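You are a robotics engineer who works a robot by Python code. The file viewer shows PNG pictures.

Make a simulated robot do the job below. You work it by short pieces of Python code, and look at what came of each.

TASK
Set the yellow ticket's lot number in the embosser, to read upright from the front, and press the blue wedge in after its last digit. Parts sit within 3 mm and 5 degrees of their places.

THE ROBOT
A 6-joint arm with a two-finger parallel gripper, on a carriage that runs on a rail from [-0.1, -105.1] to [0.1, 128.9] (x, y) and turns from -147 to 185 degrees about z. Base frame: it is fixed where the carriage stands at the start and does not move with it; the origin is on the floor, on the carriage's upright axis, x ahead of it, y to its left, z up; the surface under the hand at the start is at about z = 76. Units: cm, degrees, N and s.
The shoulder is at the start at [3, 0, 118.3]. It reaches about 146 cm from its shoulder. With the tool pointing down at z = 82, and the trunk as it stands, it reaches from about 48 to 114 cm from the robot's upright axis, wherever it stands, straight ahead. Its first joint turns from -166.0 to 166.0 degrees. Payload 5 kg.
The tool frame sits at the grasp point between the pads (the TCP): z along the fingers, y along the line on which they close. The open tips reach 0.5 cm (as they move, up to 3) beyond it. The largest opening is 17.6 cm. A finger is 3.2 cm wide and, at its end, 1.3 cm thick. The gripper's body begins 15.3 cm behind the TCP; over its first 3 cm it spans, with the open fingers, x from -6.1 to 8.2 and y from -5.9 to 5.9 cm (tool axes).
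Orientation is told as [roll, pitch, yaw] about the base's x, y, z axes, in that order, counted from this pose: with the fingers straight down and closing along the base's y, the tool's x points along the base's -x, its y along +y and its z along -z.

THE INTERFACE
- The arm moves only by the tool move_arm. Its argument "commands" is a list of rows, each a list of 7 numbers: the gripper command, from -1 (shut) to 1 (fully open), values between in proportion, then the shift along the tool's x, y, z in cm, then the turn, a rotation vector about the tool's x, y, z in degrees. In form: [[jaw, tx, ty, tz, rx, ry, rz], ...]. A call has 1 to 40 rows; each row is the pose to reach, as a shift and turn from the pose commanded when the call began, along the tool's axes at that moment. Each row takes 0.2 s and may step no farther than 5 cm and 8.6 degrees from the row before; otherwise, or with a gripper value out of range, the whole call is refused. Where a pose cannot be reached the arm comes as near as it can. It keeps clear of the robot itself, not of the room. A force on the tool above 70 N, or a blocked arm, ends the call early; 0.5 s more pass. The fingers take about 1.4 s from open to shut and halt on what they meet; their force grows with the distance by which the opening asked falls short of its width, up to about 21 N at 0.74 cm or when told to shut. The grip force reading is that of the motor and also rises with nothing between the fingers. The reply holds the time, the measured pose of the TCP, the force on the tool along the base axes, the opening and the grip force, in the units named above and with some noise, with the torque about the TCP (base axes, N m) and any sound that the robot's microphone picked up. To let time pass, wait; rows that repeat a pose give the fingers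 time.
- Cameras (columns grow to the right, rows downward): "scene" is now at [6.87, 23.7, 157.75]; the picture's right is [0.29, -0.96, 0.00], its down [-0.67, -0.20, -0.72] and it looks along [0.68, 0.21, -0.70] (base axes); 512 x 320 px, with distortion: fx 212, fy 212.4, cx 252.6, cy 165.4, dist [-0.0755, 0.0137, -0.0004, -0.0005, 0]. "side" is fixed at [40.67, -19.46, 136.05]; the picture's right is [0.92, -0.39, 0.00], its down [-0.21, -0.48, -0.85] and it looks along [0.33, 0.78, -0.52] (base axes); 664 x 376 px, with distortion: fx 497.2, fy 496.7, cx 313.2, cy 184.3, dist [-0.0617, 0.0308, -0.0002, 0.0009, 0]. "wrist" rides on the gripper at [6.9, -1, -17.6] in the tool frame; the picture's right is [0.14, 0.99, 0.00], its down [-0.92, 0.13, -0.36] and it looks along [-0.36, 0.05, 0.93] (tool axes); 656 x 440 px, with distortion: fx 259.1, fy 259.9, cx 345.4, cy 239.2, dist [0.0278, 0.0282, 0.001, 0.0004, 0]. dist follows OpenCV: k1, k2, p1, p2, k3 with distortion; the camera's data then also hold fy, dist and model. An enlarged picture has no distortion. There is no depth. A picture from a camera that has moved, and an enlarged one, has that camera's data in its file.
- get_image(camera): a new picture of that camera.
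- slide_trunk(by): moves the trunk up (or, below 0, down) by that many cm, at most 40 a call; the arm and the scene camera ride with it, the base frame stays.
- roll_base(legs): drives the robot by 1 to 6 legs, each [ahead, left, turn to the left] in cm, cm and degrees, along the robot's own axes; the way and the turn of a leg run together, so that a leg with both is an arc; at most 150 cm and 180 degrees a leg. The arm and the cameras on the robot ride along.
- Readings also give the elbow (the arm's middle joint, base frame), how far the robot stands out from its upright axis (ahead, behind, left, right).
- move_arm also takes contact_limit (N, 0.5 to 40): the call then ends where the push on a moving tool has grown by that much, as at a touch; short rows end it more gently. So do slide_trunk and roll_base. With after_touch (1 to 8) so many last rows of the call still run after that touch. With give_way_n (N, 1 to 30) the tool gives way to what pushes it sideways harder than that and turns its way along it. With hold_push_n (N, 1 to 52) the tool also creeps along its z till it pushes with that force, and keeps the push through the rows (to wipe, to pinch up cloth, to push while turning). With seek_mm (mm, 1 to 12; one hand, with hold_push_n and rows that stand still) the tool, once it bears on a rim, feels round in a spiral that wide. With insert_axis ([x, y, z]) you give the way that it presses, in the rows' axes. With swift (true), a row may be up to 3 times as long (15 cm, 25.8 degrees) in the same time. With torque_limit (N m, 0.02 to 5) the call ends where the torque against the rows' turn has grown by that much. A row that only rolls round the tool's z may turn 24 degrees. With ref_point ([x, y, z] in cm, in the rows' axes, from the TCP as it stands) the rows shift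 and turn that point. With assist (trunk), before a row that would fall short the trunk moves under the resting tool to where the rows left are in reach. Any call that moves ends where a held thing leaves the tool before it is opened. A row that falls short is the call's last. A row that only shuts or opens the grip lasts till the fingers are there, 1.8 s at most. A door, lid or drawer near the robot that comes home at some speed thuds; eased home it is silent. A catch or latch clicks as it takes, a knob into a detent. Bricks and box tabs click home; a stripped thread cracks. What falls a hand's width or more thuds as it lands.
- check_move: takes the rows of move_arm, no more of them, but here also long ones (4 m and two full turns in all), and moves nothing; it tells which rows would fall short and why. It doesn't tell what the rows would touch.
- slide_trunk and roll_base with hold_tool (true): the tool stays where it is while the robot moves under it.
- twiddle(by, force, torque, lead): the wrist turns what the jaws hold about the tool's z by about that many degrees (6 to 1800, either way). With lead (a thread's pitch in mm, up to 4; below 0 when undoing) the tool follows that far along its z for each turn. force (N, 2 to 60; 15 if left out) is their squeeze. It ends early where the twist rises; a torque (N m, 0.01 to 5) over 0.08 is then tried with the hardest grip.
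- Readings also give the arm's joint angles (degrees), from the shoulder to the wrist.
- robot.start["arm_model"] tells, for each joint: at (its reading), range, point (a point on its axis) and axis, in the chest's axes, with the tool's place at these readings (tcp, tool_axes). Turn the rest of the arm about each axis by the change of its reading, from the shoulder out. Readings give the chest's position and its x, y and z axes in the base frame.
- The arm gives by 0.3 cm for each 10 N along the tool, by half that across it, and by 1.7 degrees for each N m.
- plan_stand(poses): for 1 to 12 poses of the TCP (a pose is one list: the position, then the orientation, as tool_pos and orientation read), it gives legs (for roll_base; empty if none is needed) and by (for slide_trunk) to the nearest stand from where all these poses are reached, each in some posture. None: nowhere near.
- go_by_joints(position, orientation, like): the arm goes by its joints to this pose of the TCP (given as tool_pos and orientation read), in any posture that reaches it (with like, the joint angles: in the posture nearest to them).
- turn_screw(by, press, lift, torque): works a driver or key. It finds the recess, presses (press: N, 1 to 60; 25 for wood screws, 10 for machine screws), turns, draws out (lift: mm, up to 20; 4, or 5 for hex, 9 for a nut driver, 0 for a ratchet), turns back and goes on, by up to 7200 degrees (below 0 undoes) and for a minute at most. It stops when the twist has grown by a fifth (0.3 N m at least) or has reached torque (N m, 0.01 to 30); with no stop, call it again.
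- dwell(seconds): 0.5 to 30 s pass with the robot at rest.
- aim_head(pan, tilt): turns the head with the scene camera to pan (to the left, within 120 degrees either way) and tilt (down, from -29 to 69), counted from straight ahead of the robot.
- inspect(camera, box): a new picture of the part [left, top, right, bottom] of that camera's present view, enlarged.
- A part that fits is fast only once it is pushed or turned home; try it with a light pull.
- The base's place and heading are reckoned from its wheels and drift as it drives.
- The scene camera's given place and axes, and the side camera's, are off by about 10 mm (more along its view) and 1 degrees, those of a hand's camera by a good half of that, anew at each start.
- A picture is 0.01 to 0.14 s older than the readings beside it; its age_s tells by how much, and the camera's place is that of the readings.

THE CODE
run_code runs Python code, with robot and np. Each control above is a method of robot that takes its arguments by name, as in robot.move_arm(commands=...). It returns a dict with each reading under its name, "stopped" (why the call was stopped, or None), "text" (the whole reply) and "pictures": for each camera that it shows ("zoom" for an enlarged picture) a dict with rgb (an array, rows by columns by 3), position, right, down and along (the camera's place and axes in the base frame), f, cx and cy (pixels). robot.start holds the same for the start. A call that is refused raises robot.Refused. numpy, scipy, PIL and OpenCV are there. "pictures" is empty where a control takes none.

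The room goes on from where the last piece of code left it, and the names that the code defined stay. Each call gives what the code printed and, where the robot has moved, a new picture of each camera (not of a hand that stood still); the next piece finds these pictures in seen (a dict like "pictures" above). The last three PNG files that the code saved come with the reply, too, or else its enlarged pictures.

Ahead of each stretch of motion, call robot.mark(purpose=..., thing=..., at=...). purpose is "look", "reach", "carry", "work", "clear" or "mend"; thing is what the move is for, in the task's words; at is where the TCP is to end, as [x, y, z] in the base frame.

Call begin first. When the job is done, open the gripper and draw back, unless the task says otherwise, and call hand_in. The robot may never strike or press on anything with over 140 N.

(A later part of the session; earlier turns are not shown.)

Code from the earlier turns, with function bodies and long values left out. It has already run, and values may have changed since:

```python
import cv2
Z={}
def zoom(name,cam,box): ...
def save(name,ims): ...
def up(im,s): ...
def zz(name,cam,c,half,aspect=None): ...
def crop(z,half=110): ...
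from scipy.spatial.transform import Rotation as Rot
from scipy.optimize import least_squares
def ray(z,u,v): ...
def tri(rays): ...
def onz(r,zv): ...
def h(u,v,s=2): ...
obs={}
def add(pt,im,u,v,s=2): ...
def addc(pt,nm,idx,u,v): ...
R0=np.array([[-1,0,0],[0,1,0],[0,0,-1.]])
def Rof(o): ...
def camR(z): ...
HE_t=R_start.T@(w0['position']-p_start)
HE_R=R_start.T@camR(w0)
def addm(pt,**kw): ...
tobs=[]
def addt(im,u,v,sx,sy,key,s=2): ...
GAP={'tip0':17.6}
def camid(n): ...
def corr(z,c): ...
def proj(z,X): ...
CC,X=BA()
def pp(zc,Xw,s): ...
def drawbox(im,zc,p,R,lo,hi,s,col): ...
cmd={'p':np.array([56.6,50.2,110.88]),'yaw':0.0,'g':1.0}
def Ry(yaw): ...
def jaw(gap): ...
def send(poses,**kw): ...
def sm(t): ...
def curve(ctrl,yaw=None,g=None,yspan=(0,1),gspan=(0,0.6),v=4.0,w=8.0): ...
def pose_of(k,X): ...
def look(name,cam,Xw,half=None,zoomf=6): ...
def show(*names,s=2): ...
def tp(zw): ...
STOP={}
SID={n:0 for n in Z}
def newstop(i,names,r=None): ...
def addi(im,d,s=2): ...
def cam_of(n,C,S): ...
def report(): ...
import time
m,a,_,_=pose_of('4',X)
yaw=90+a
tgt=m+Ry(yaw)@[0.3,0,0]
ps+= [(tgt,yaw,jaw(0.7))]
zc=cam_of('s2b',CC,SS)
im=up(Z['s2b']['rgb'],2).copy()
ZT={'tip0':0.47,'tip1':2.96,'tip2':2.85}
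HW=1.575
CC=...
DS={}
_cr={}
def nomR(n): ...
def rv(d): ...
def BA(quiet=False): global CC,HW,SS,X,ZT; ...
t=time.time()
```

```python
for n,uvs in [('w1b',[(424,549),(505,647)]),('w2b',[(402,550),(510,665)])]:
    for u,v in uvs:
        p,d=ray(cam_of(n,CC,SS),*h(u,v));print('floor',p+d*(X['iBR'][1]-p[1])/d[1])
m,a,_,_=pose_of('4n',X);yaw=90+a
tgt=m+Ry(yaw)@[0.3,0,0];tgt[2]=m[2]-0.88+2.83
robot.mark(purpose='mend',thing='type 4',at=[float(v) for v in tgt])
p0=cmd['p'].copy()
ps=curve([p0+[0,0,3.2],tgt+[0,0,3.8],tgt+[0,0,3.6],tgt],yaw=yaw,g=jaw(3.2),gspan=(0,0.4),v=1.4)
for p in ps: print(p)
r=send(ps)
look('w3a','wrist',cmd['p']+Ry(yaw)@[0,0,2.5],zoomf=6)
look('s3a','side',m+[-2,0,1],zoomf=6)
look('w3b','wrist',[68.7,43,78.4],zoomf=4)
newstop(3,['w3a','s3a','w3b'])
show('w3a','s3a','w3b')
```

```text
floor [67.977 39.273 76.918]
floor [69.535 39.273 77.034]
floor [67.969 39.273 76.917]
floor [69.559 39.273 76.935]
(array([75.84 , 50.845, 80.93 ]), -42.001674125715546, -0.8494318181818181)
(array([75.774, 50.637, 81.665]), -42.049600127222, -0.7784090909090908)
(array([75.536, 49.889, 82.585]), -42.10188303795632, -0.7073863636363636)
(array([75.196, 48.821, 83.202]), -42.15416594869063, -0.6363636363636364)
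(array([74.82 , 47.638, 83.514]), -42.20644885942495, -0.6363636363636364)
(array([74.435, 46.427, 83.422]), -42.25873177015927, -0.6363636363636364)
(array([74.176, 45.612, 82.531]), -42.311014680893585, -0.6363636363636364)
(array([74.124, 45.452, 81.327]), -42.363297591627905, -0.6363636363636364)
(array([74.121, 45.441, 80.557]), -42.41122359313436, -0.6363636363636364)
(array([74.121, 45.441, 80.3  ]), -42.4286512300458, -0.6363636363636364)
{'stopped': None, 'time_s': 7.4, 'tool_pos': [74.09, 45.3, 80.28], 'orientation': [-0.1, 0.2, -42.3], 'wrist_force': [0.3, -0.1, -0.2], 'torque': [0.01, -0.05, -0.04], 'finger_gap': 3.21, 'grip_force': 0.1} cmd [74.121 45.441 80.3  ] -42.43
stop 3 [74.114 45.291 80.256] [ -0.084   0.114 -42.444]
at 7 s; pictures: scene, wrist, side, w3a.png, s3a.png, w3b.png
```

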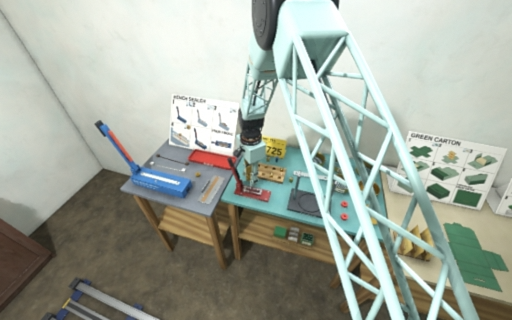

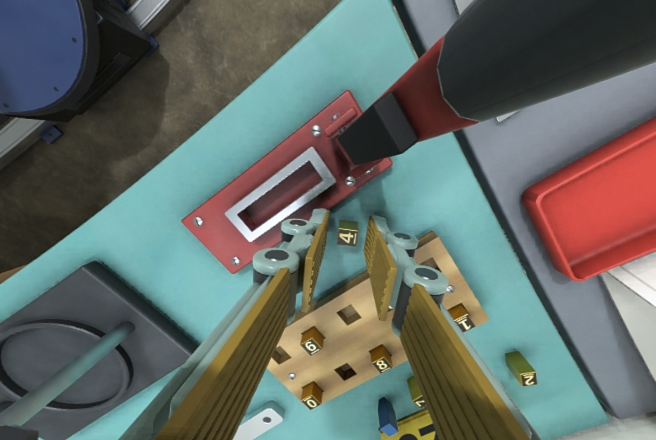

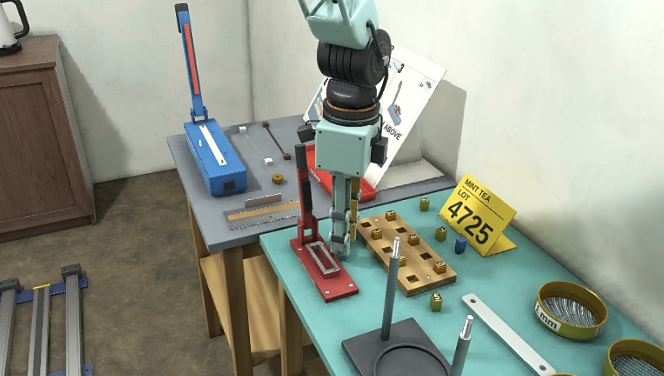

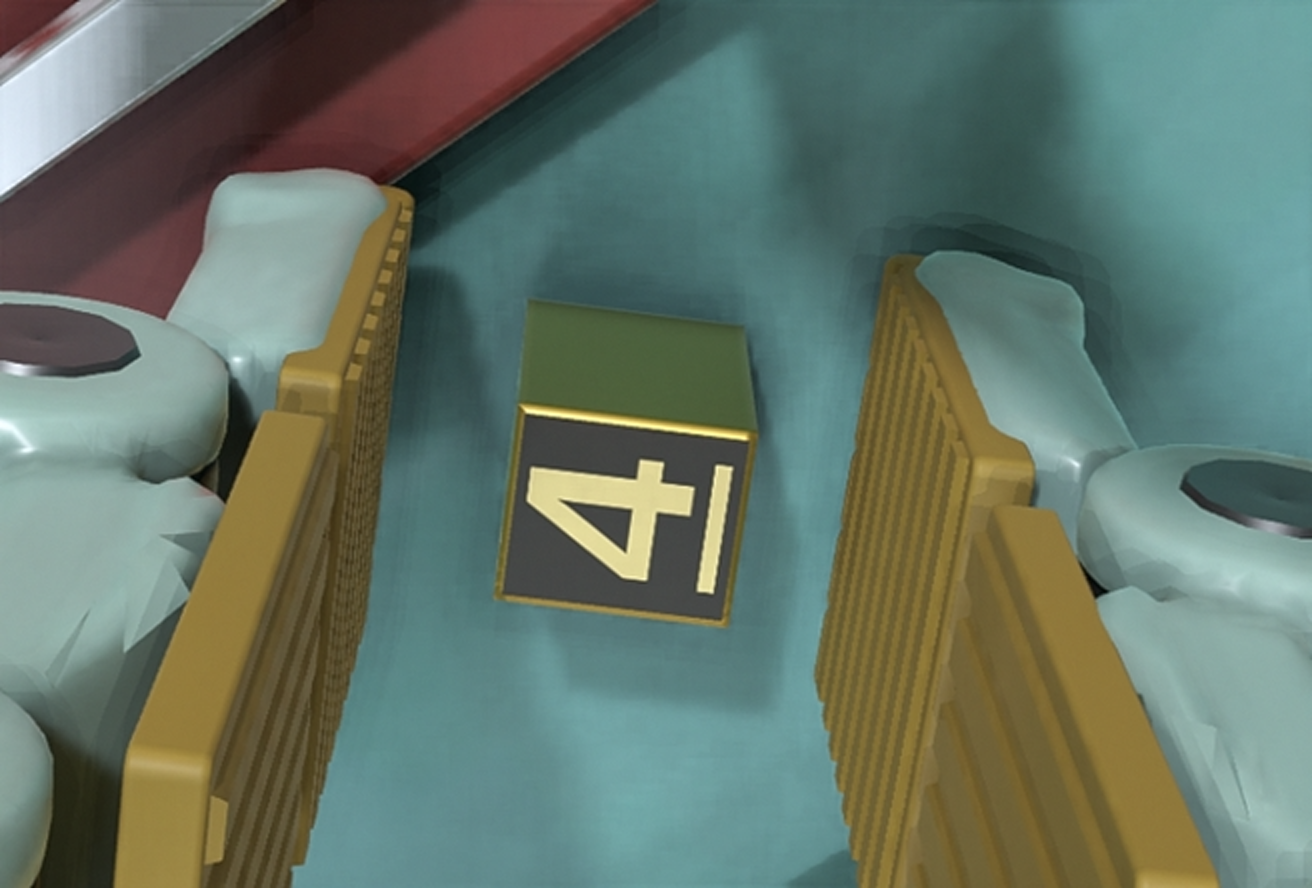

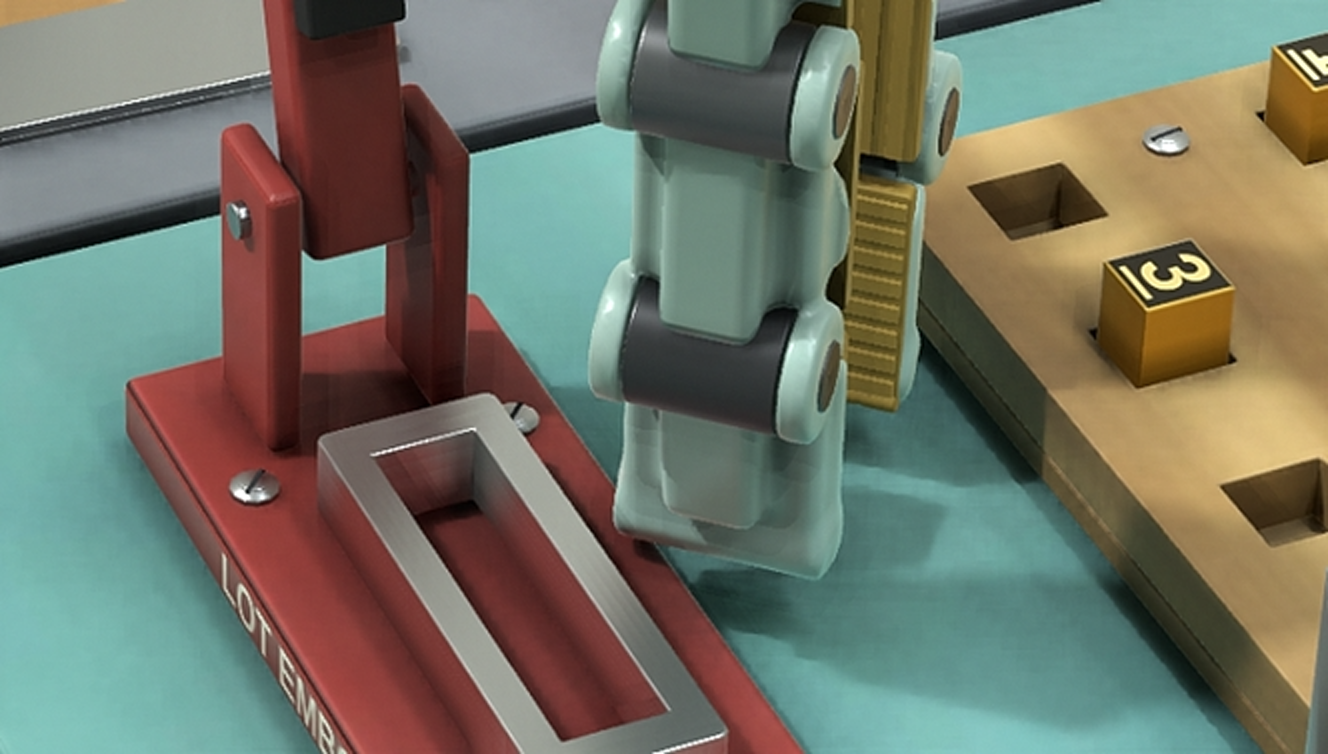

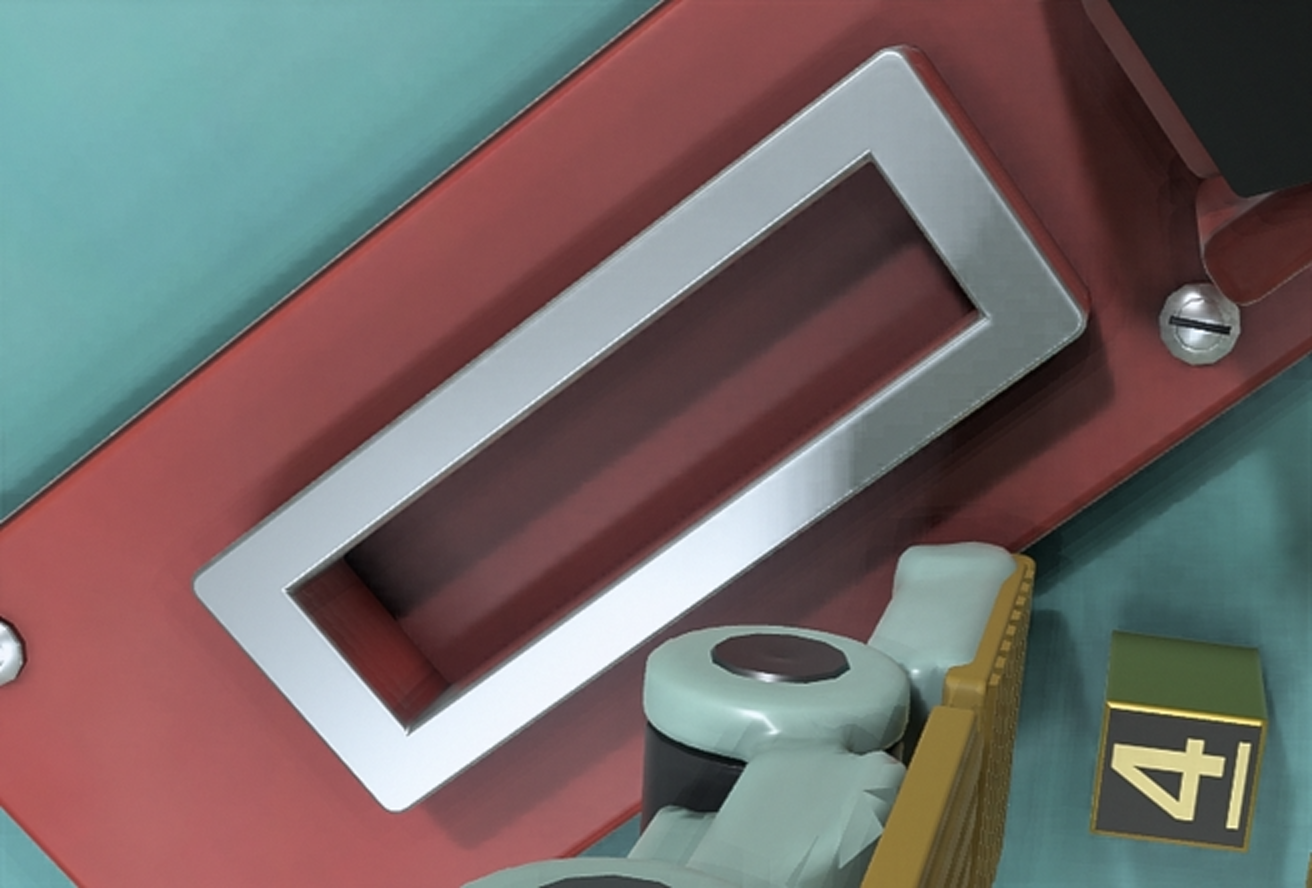

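```python
addi('w3a',{'4n_0':(728,627),'4n_1':(757,432),'4n_2':(518,403),'4n_3':(495,600)})
addi('w3b',{'iFL':(871,152),'iBL':(987,318),'iBR':(409,733),'iFR':(284,591),'sBL':(1200,324)})
addi('s3a',{'iFL':(370,455),'iBL':(477,428),'iBR':(669,711),'iFR':(561,742),'rsL':(1166,140),'sFL':(255,486)})
GAP['tip3']=3.21
addt('w3a',413,197,1,-1,'tip3');addt('w3a',887,260,1,1,'tip3');addt('w3a',815,680,-1,1,'tip3');addt('s3a',896,411,-1,1,'tip3')
BA()
m,a,_,_=pose_of('4n',X);print(SS[3][1].T@(m-SS[3][0]),a)
robot.mark(purpose='mend',thing='type 4',at=[float(v) for v in cmd['p']])
r=send([(cmd['p'],cmd['yaw'],jaw(0.7))])
look('w4a','wrist',cmd['p']+Ry(yaw)@[0,0,2.5],zoomf=6)
look('s4a','side',m+[-2,0,1],zoomf=6)
look('w4b','wrist',[68.7,43,78.4],zoomf=4)
newstop(4,['w4a','s4a','w4b'])
show('w4a','s4a','w4b')
```

```text
cost 67.2 471 {'w': array([-0.039, -0.196,  0.101,  0.015, -0.354,  0.309]), 's': array([-0.608,  0.398,  0.365, -0.074,  0.232, -0.444]), 'c': array([ 0.415,  0.297,  1.138,  0.215, -0.408, -0.149])} 1.577 {'tip0': 0.47, 'tip1': 2.97, 'tip2': 2.74, 'tip3': 2.91}
0 [ 56.625  50.197 110.873] [-0.063 -0.005 -0.031] [ 0.025 -0.003 -0.007 -0.063 -0.005 -0.031]
1 [76.031 50.721 85.875] [ -0.064  -0.057 -42.003] [-0.013  0.004 -0.064  0.026 -0.018  0.003]
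2 [75.873 50.766 80.738] [ -0.068  -0.045 -42.015] [-0.066 -0.007  0.052 -0.007 -0.016  0.018]
3 [74.17 45.3  80.28] [ -0.089   0.108 -42.459] [ 0.056  0.009  0.023 -0.008 -0.001 -0.015]
[(('tkR', 'c_lev'), 2.7), (('4n_0', 'c2a'), -2.5), (('4n_2', 'c2a'), 3.1)]
[-0.149  0.05   1.924] -132.13047184302377
{'stopped': None, 'time_s': 8.1, 'tool_pos': [74.13, 45.31, 80.27], 'orientation': [-0.1, 0.2, -42.3], 'wrist_force': [0.6, 0.1, -0.1], 'torque': [0.0, -0.04, 0.01], 'finger_gap': 1.6, 'grip_force': 17.7} cmd [74.121 45.441 80.3  ] -42.43
stop 4 [74.139 45.299 80.253] [ -0.078   0.111 -42.443]
at 8 s; pictures: scene, wrist, side, w4a.png, s4a.png, w4b.png
```

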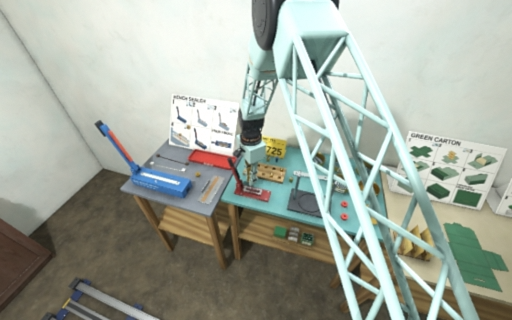

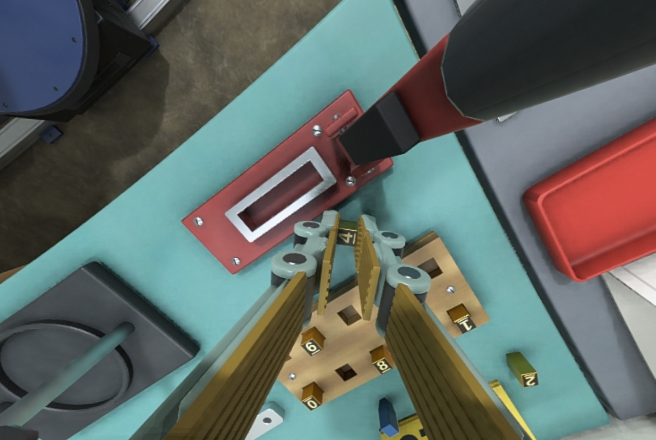

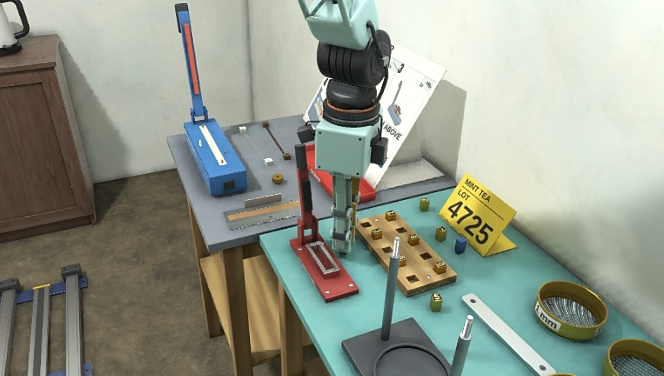

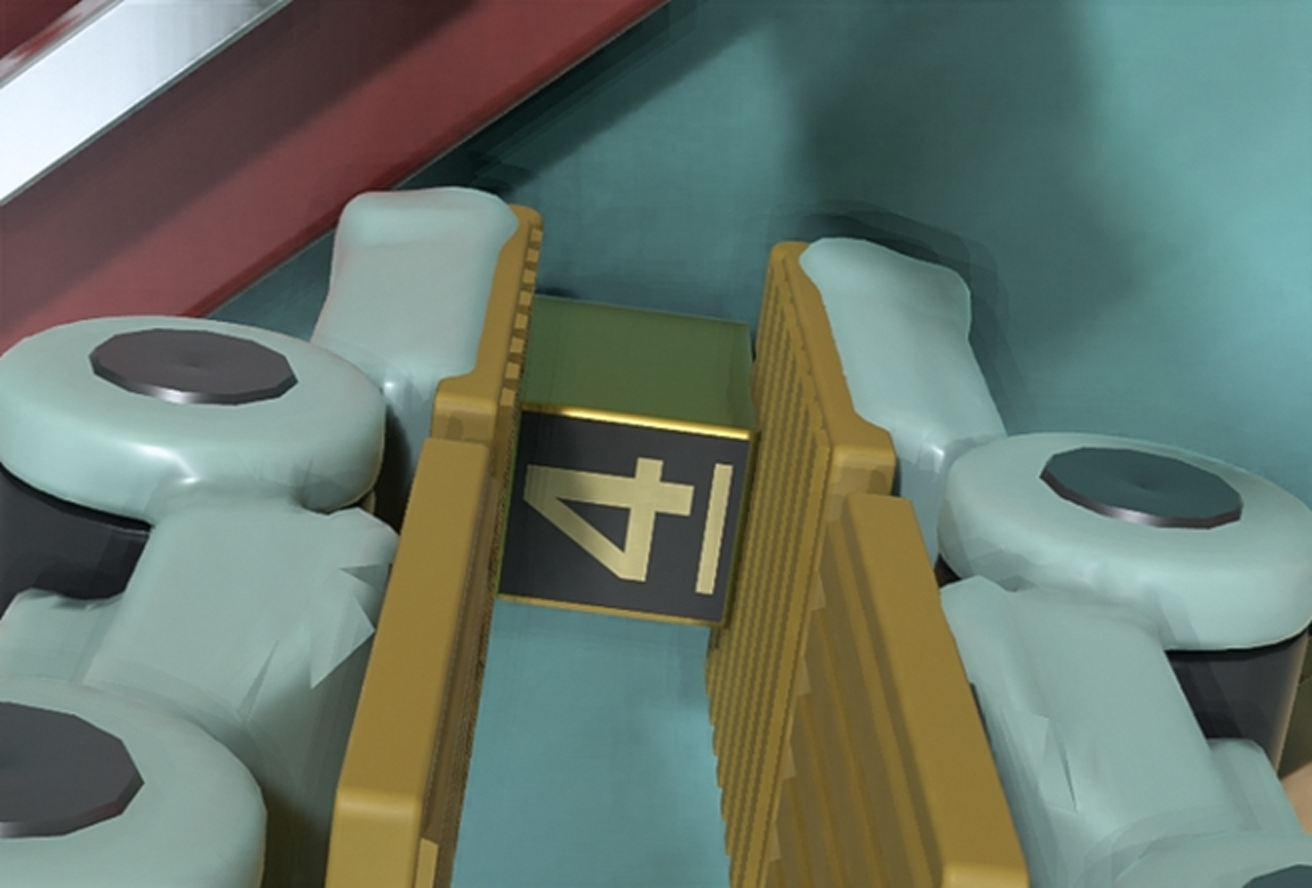

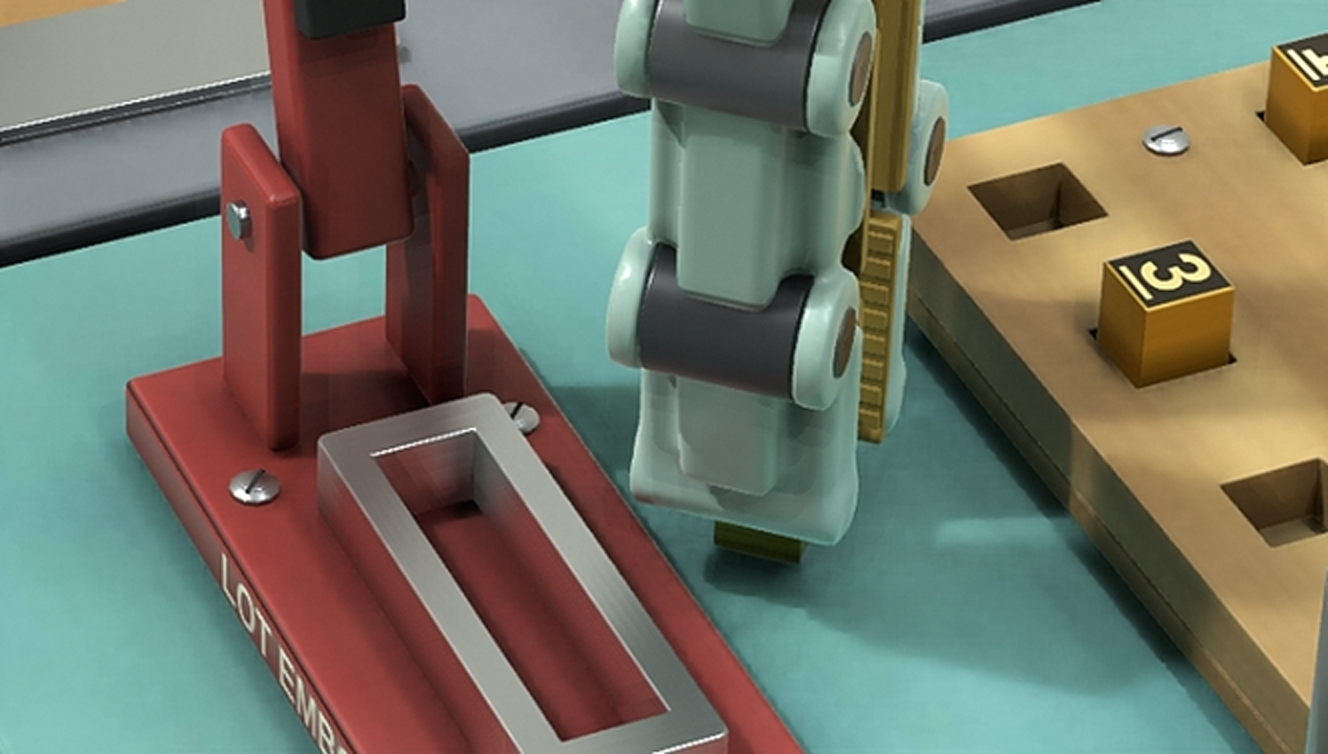

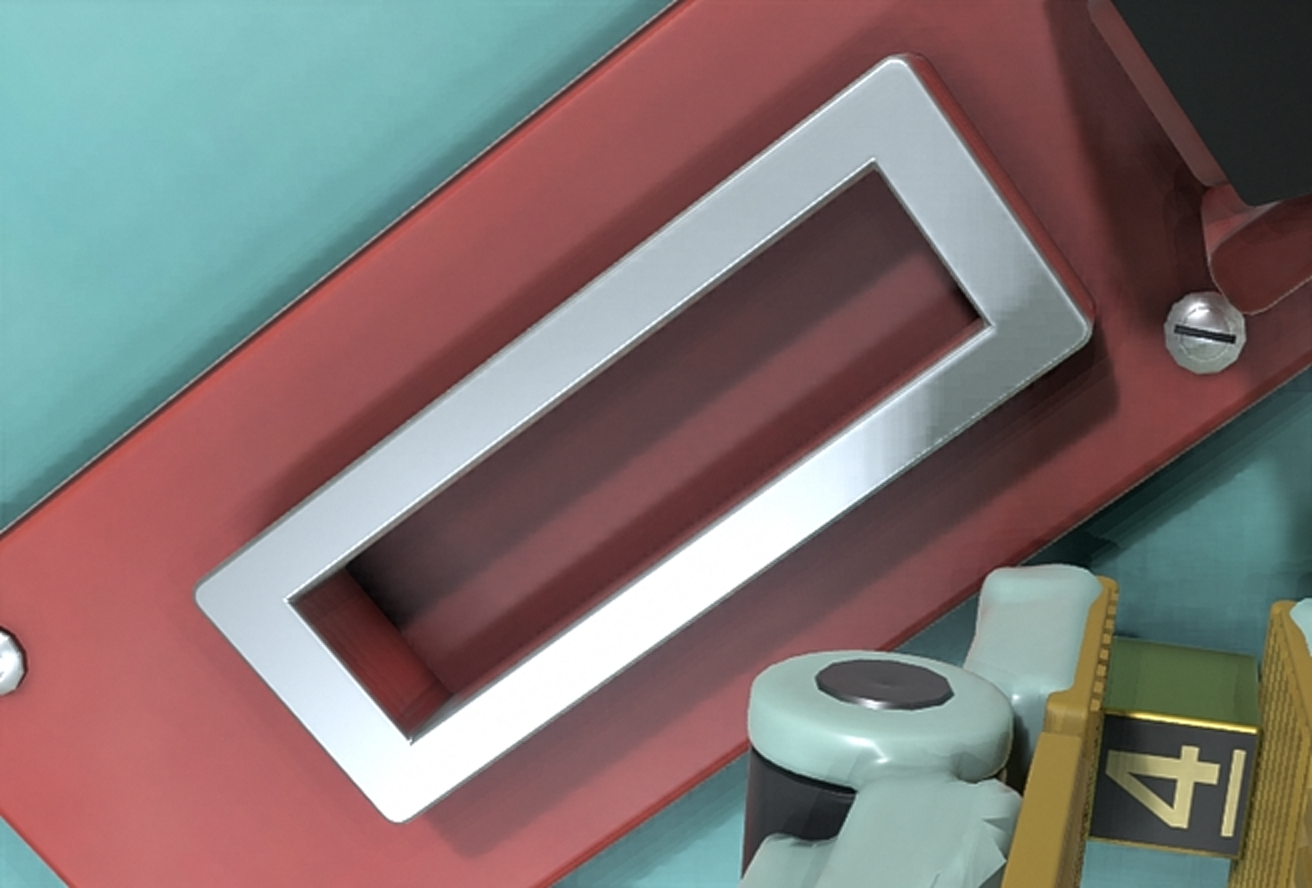

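```python
def slot():
    F=(X['iFL']+X['iFR'])/2;B=(X['iBL']+X['iBR'])/2;L=(X['iFL']+X['iBL'])/2;Rr=(X['iFR']+X['iBR'])/2
    ey=(L-Rr);Ln=np.linalg.norm(ey);ey/=Ln;ey[2]=0
    return L,ey,Ln,np.linalg.norm(B-F),np.degrees(np.arctan2(-ey[0],ey[1])),(L[2]+Rr[2])/2
print(slot())
L,ey,Ln,Wd,sy,ztop=slot()
held=np.array([-0.15,0.03,1.92])
yaw=90+sy
c=L-ey*(0.72+0.17);c[2]=ztop+0.4+2.5
tgt=c-Ry(yaw)@held
p0=cmd['p'].copy()
ps=curve([p0+[0,0,6.5],[72.5,42.5,85.5],[68.8,42.5,84.5],tgt],yaw=yaw,yspan=(0.04,0.93),w=8.4)
for p in ps: print(p)
assert all(p[0][2]>83 for p in ps if p[0][0]<73.2)
robot.mark(purpose='carry',thing='type 4',at=[float(v) for v in tgt])
r=send(ps)
def looks(i,c):
    look('w%da'%i,'wrist',cmd['p']+Ry(cmd['yaw'])@[0,0,3.5],zoomf=6)
    look('s%da'%i,'side',c,zoomf=6)
    look('w%db'%i,'wrist',[68.77,42.5,78.3],zoomf=3.2)
    look('c%da'%i,'scene',c,zoomf=8)
    newstop(i,['w%da'%i,'s%da'%i,'w%db'%i,'c%da'%i])
    show('w%da'%i,'s%da'%i,'w%db'%i)
looks(5,[68.77,43.5,79])
```

```text
(array([68.752, 46.359, 78.322]), array([0.002, 1.   , 0.   ]), np.float64(7.077690869200864), np.float64(1.7497013532484533), np.float64(-0.09809926990239376), np.float64(78.33101048790449))
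(array([74.121, 45.441, 80.368]), -42.39061991820499, -0.9204545454545454)
(array([74.12 , 45.439, 80.571]), -40.42963040141311, -0.9204545454545454)
(array([74.115, 45.431, 80.909]), -35.49744464705777, -0.9204545454545454)
(array([74.101, 45.407, 81.381]), -27.782870662650712, -0.9204545454545454)
(array([74.067, 45.353, 81.987]), -19.453122010641565, -0.9204545454545454)
(array([73.996, 45.25 , 82.681]), -11.123373358632417, -0.9204545454545454)
(array([73.875, 45.09 , 83.362]), -2.7936247066232625, -0.9204545454545454)
(array([73.678, 44.859, 84.003]), 5.536123945385896, -0.9204545454545454)
(array([73.366, 44.546, 84.556]), 13.865872597395047, -0.9204545454545454)
(array([72.909, 44.172, 84.944]), 22.195621249404198, -0.9204545454545454)
(array([72.326, 43.81 , 85.111]), 30.525369901413356, -0.9204545454545454)
(array([71.675, 43.535, 85.079]), 38.8551185534225, -0.9204545454545454)
(array([71.003, 43.389, 84.908]), 47.18486720543166, -0.9204545454545454)
(array([70.347, 43.4  , 84.643]), 55.5146158574408, -0.9204545454545454)
(array([69.747, 43.586, 84.316]), 63.844364509449974, -0.9204545454545454)
(array([69.263, 43.951, 83.961]), 72.17411316145912, -0.9204545454545454)
(array([68.973, 44.388, 83.654]), 80.39273573158762, -0.9204545454545454)
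(array([68.84 , 44.78 , 83.425]), 86.42426409384143, -0.9204545454545454)
(array([68.793, 45.076, 83.27 ]), 89.4845962185318, -0.9204545454545454)
(array([68.781, 45.258, 83.18 ]), 89.9019007300976, -0.9204545454545454)
(array([68.78 , 45.319, 83.151]), 89.9019007300976, -0.9204545454545454)
{'stopped': None, 'time_s': 12.9, 'tool_pos': [68.78, 45.3, 83.14], 'orientation': [-0.1, 0.1, 90.0], 'wrist_force': [-0.4, 0.3, -1.7], 'torque': [-0.02, -0.04, 0.02], 'finger_gap': 1.6, 'grip_force': 17.5} cmd [68.78  45.319 83.151] 89.9
stop 5 [68.809 45.33  83.125] [-0.086  0.039 89.968]
at 13 s; pictures: scene, wrist, side, w5a.png, s5a.png, w5b.png
```

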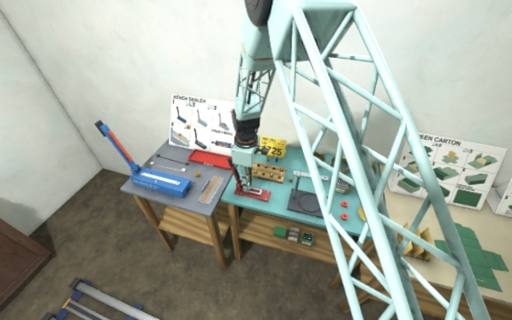

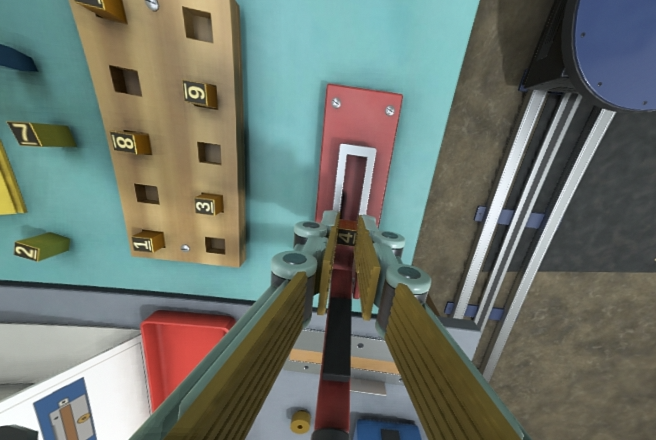

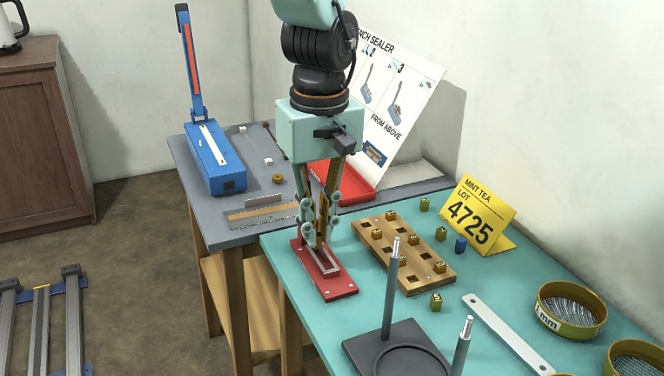

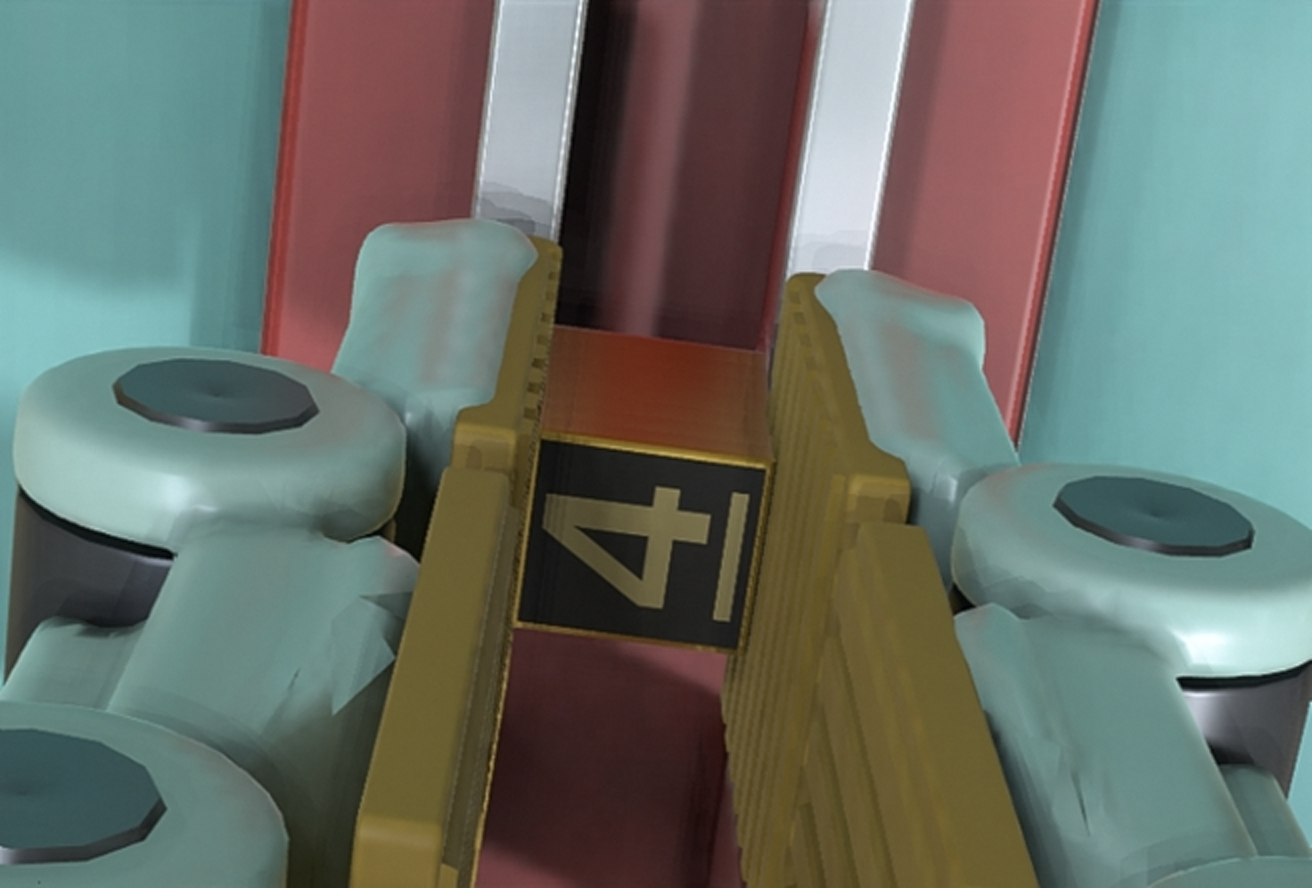

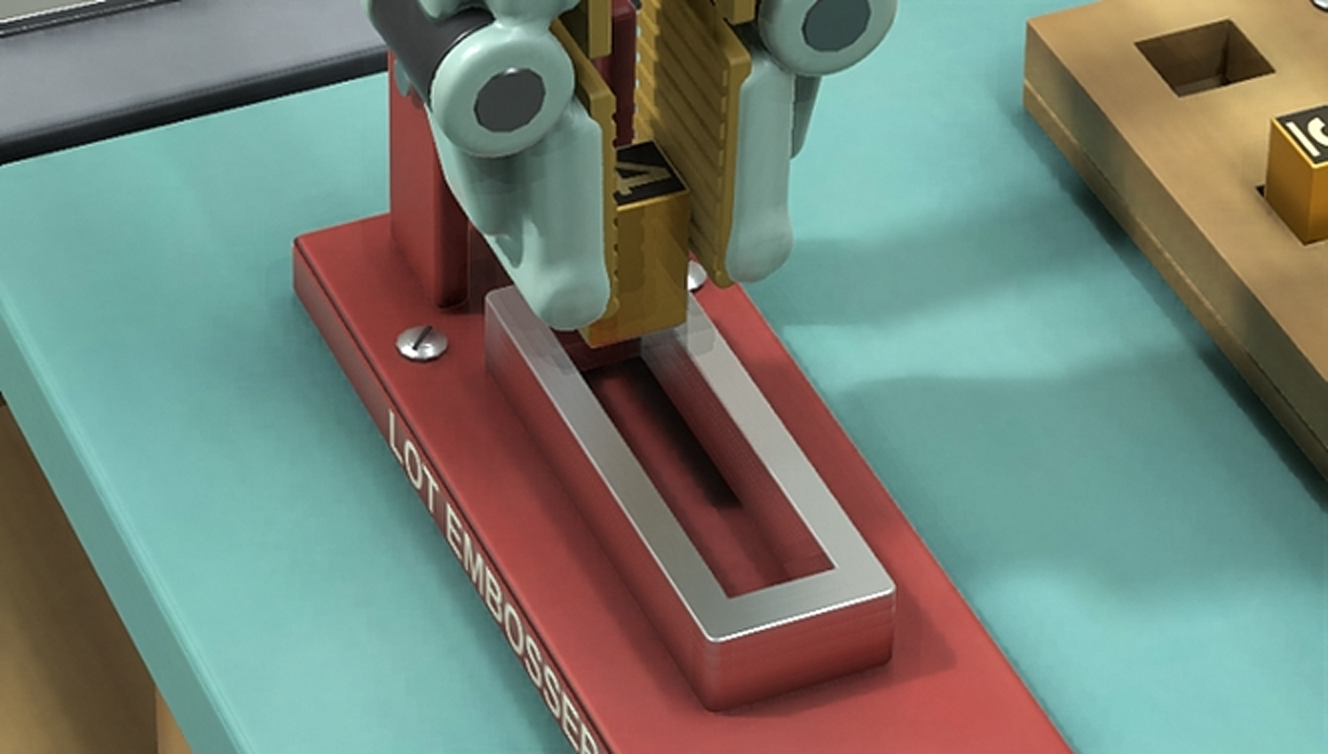

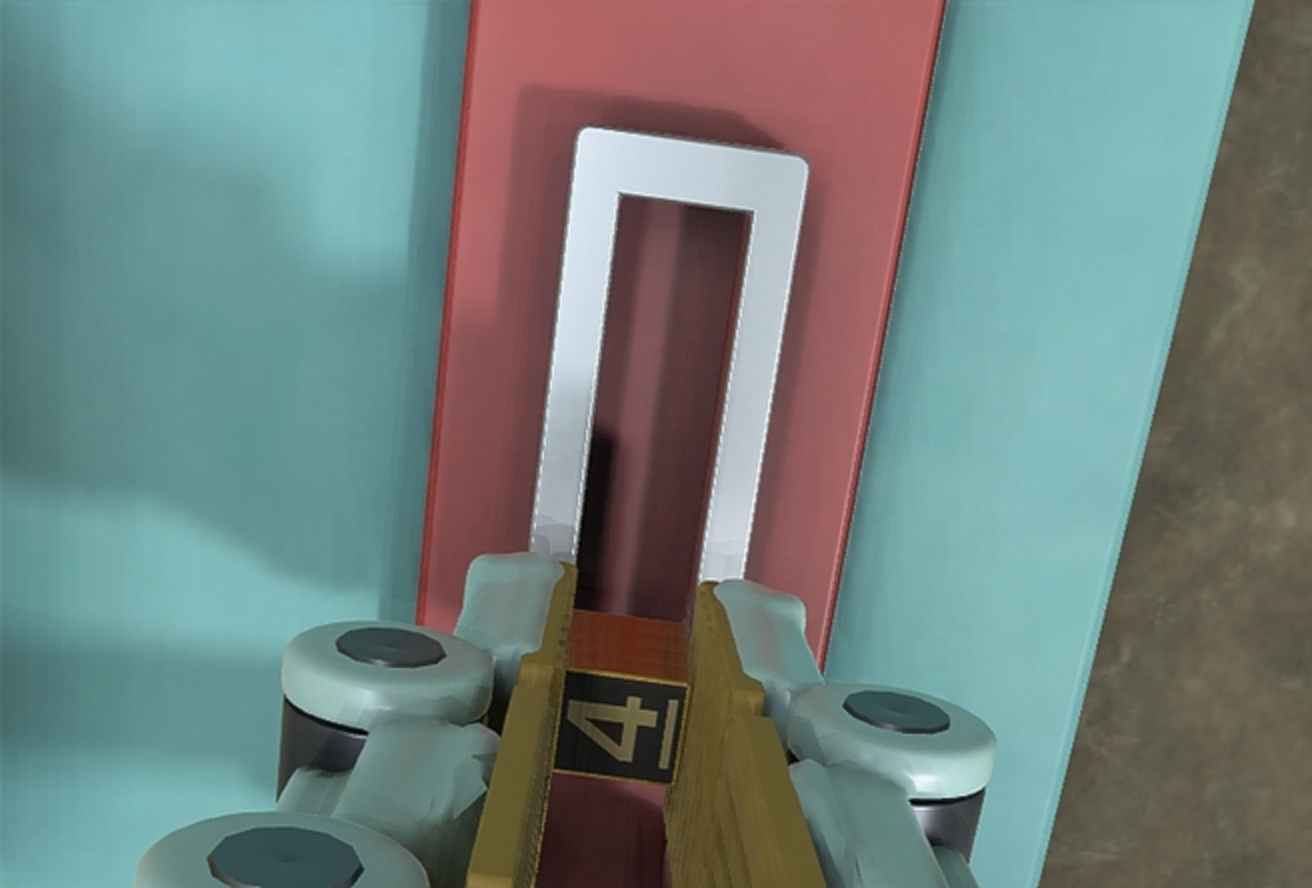

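```python
addi('w5b',{'iBR':(619,192),'iFR':(754,210)})
addi('s5a',{'iBR':(836,568),'iFR':(728,599),'sFL':(422,343)})
look('w5c','wrist',[68.77,37.5,77.5],zoomf=6);look('w5d','wrist',[93,47,78],zoomf=2.6);look('w5e','wrist',[94,37,77],zoomf=6)
for n in ['w5c','w5d','w5e']: SID[n]=5
show('w5c','w5d','w5e')
```

```text
at 13 s; pictures: w5c.png, w5d.png, w5e.png
```

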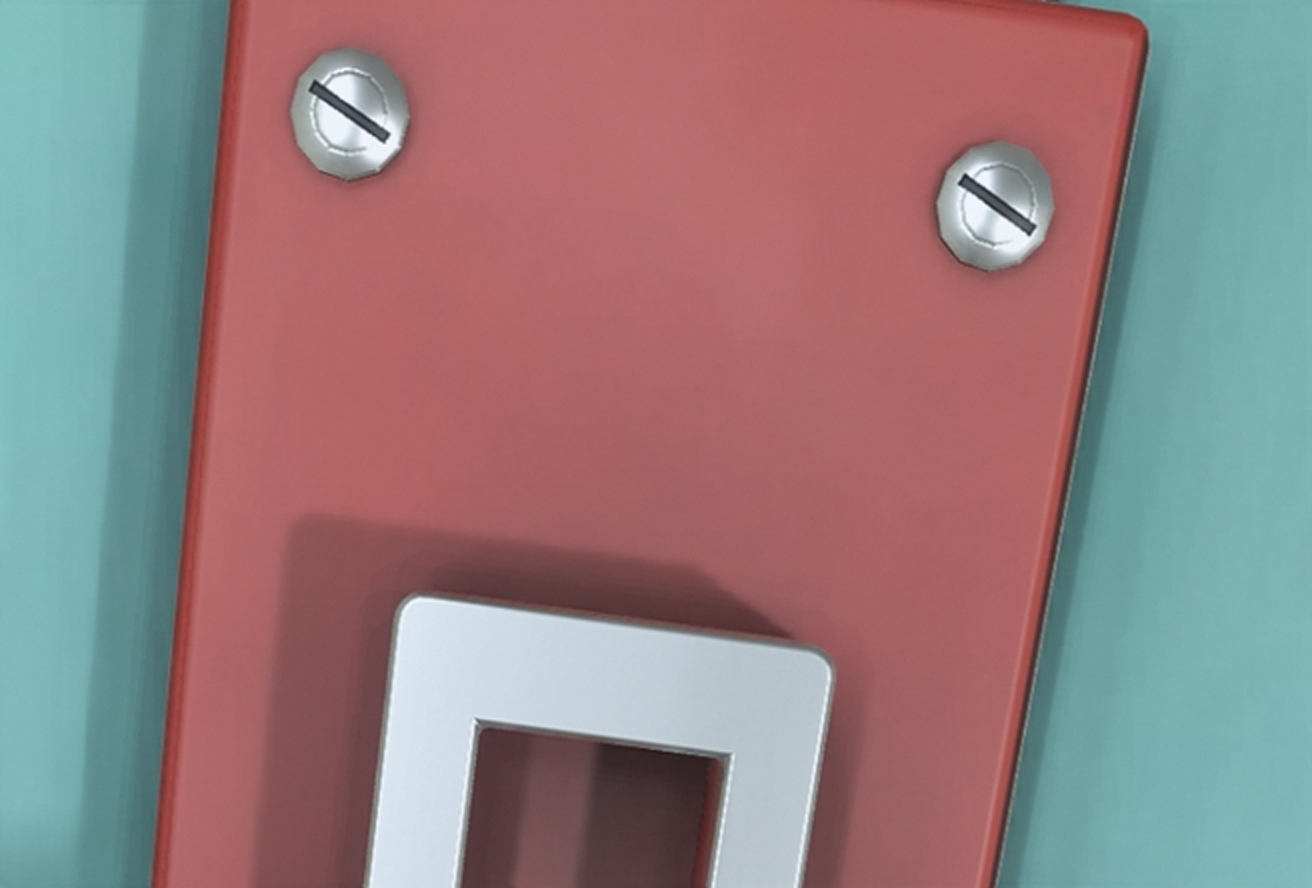

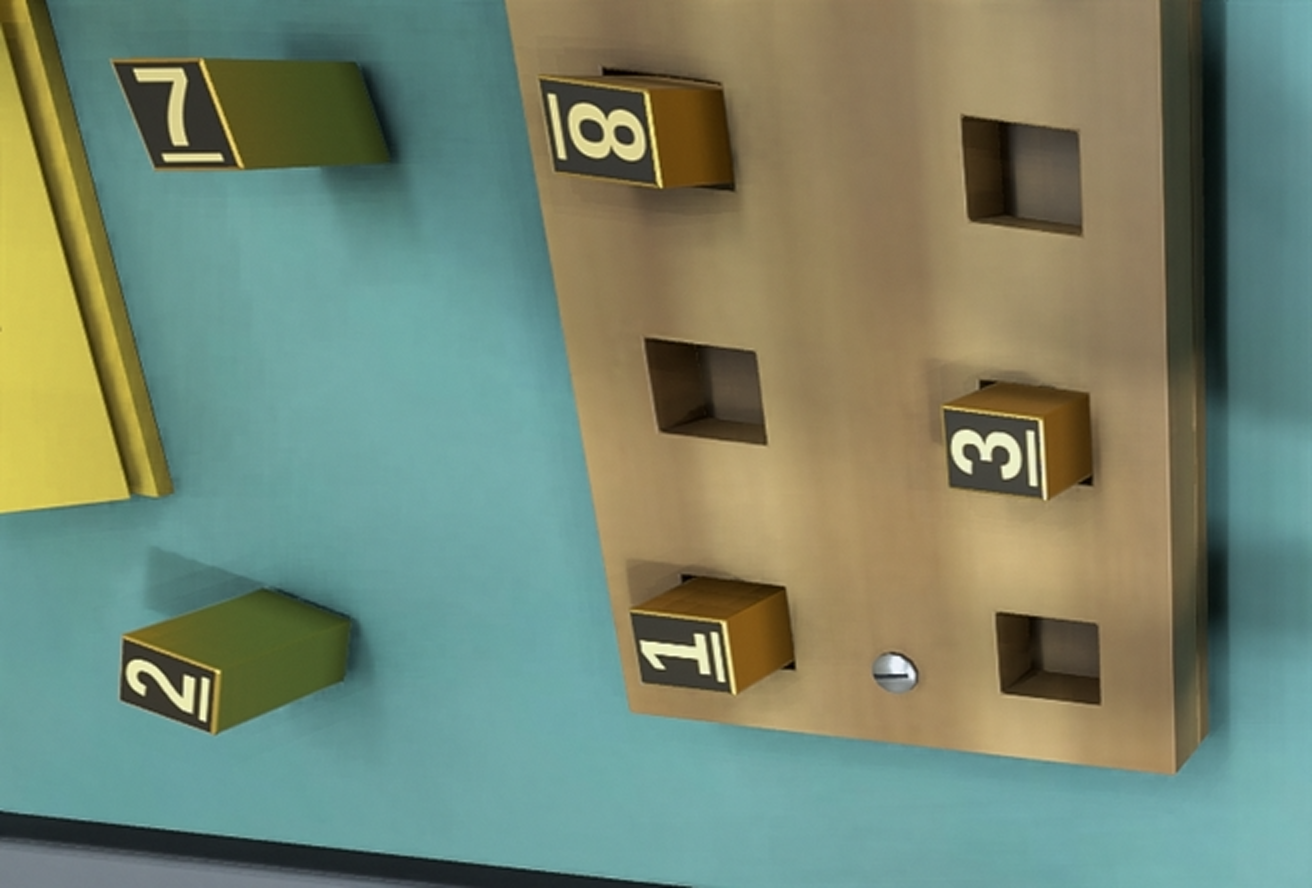

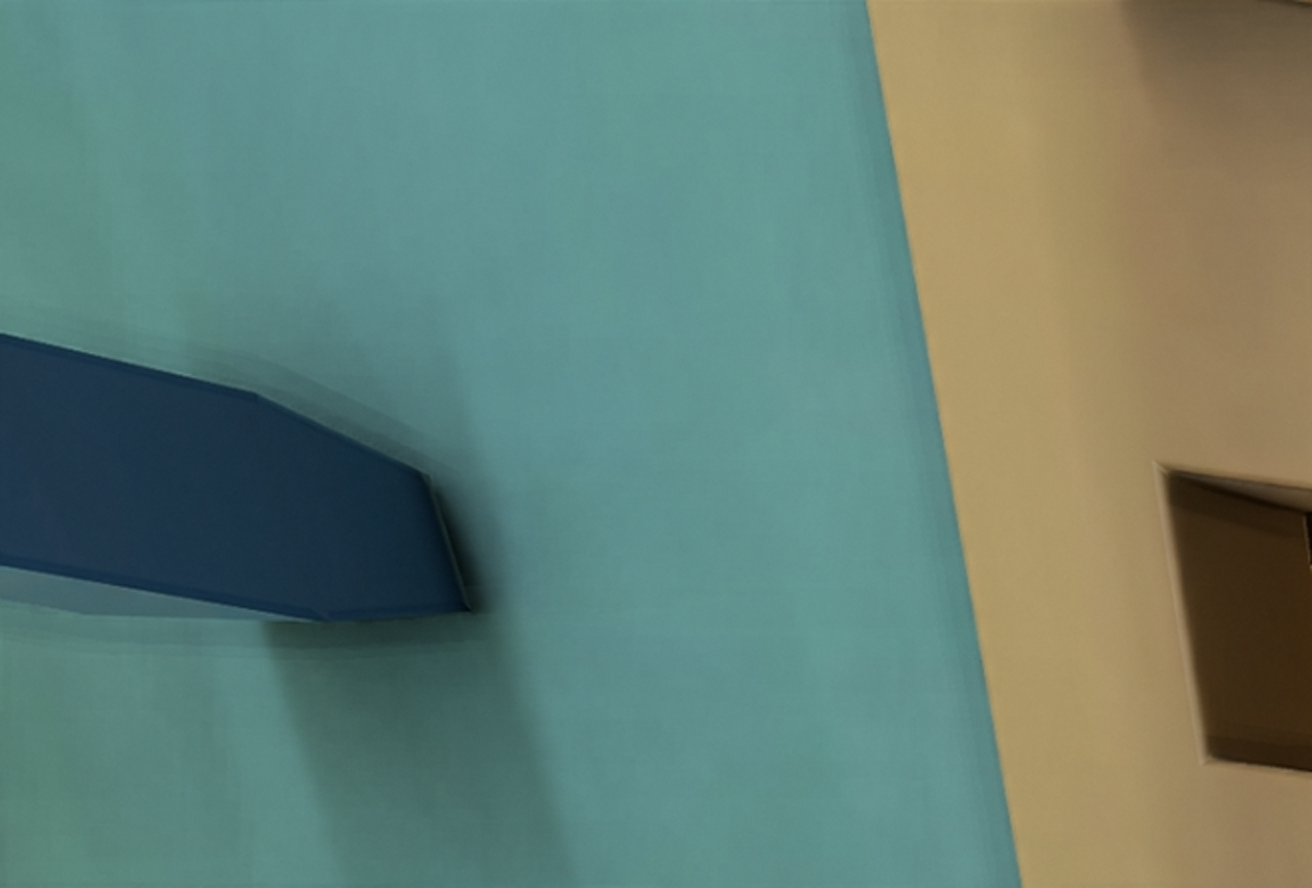

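```python
addi('w5c',{'iBR':(476,721),'iFR':(731,755),'sBR':(349,111),'sFR':(997,205)})
addi('w5d',{'7_0':(155,170),'7_1':(244,169),'7_2':(203,58),'7_3':(110,60),'7b':(390,162),'7c':(356,62),'2_0':(214,736),'2_1':(221,671),'2_2':(123,634),'2_3':(119,699),'rsL':(893,677),'rFL':(1176,774),'rBL':(631,712)})
addi('w5e',{'wb0':(470,609),'wb1':(428,475)})
addi('w5e',{'wk1':(325,620),'wk2':(254,393)});addi('s_wd',{'wk1':(532,405),'wk2':(594,452)});addi('w1c',{'wk2':(595,564)})
BA();report();print(slot(),X['wk1'],X['wk2'])
def boxc(dx=1.59,dy=1.395,H=2.5):
    t=np.array([[-dx/2,dy/2,0],[-dx/2,-dy/2,0],[dx/2,-dy/2,0],[dx/2,dy/2,0]]);return np.vstack([t,t-[0,0,H]])
def fitbox(ob,p0,yaw0,B=None,tilt=1.0):
    B=boxc() if B is None else B
    cz={n:cam_of(n,CC,SS) for n in ob}
    def f(x):
        R=Rot.from_euler('xyz',x[3:],degrees=True).as_matrix();r=[]
        for n,d in ob.items():
            for j,uv in d.items(): r+=list(proj(cz[n],x[:3]+R@B[j])-h(*uv))
        return np.r_[r,x[3:5]/tilt,(x[2]-p0[2])/0.2]
    s=least_squares(f,np.r_[p0,0,0,yaw0]);x=s.x;R=Rot.from_euler('xyz',x[3:],degrees=True).as_matrix()
    print('top',x[:3],'rpy',x[3:],'foot',x[:3]+R@B[4:].mean(0),'maxres',np.abs(s.fun).max().round(1))
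    return x,R
x4,R4=fitbox({'w5a':{2:(541,432),1:(773,461),0:(741,652),3:(514,627),5:(767,351)},'s5a':{5:(591,348),6:(686,323),2:(689,190),3:(652,140)}},[68.75,45.5,81.2],0)
print(SS[5][1].T@(x4[:3]-SS[5][0]))
```

```text
cost 85.4 541 {'w': array([-0.019, -0.164,  0.099,  0.1  , -0.404,  0.324]), 's': array([-0.541,  0.428,  0.463, -0.044,  0.188, -0.427]), 'c': array([ 0.517,  0.303,  1.161,  0.227, -0.477, -0.138])} 1.576 {'tip0': 0.47, 'tip1': 2.97, 'tip2': 2.73, 'tip3': 2.91}
0 [ 56.656  50.204 110.879] [-0.001 -0.034  0.013] [ 0.056  0.004 -0.001 -0.001 -0.034  0.013]
1 [76.028 50.738 85.873] [ -0.063  -0.114 -41.962] [-0.016  0.021 -0.066 -0.011 -0.061  0.044]
2 [75.869 50.778 80.737] [ -0.072  -0.055 -41.981] [-0.07   0.004  0.051 -0.017 -0.022  0.053]
3 [74.168 45.316 80.282] [ -0.089   0.11  -42.436] [ 0.054  0.025  0.026 -0.007  0.001  0.008]
4 [74.139 45.299 80.253] [ -0.078   0.111 -42.443] [ 0. -0.  0. -0.  0. -0.]
5 [68.789 45.275 83.119] [-0.141  0.184 89.687] [-0.02  -0.055 -0.005 -0.145 -0.055 -0.281]
[(('7_3', 'w7'), 2.2), (('tkR', 'c_lev'), 2.9), (('4n_0', 'c2a'), -2.5), (('4n_2', 'c2a'), 3.1)]
4 [76.063 50.677 78.371] -132.00468081686677 1.5892652197110464 1.39575616493115
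7 [93.305 41.463 78.368] -82.08425734523388 1.5824311490319818 1.3911077094158344
2 [96.057 51.348 78.374] -18.30562463757894 1.6075707669133597 1.378253394718072
5 [81.681 26.468 78.372] 71.64995764259571 1.569664595567072 1.3937955277849456
w [94.324 36.751 78.848] -84.3432811409669 1.2718261115226912 1.5655125108013124
iFL [67.879 46.387 78.352]
iBL [69.622 46.369 78.34 ]
iBR [69.61  39.308 78.355]
iFR [67.865 39.301 78.372]
rFL [78.769 51.287 77.515]
levtop [68.751 53.326 95.443]
7b [92.514 42.13  75.895]
wb0 [93.598 37.078 75.789]
tkR [97.569 33.73  75.856]
(array([68.75 , 46.378, 78.346]), array([0.002, 1.   , 0.   ]), np.float64(7.073632954458178), np.float64(1.744251956344465), np.float64(-0.10512087599482246), np.float64(78.35482856274973)) [93.511 37.314 76.869] [93.647 36.047 76.844]
top [68.794 45.347 81.388] rpy [-0.053  0.287 -0.207] foot [68.781 45.345 78.888] maxres 2.6
[-0.077  0.     1.731]
at 13 s; pictures: none, as the robot has not moved
```

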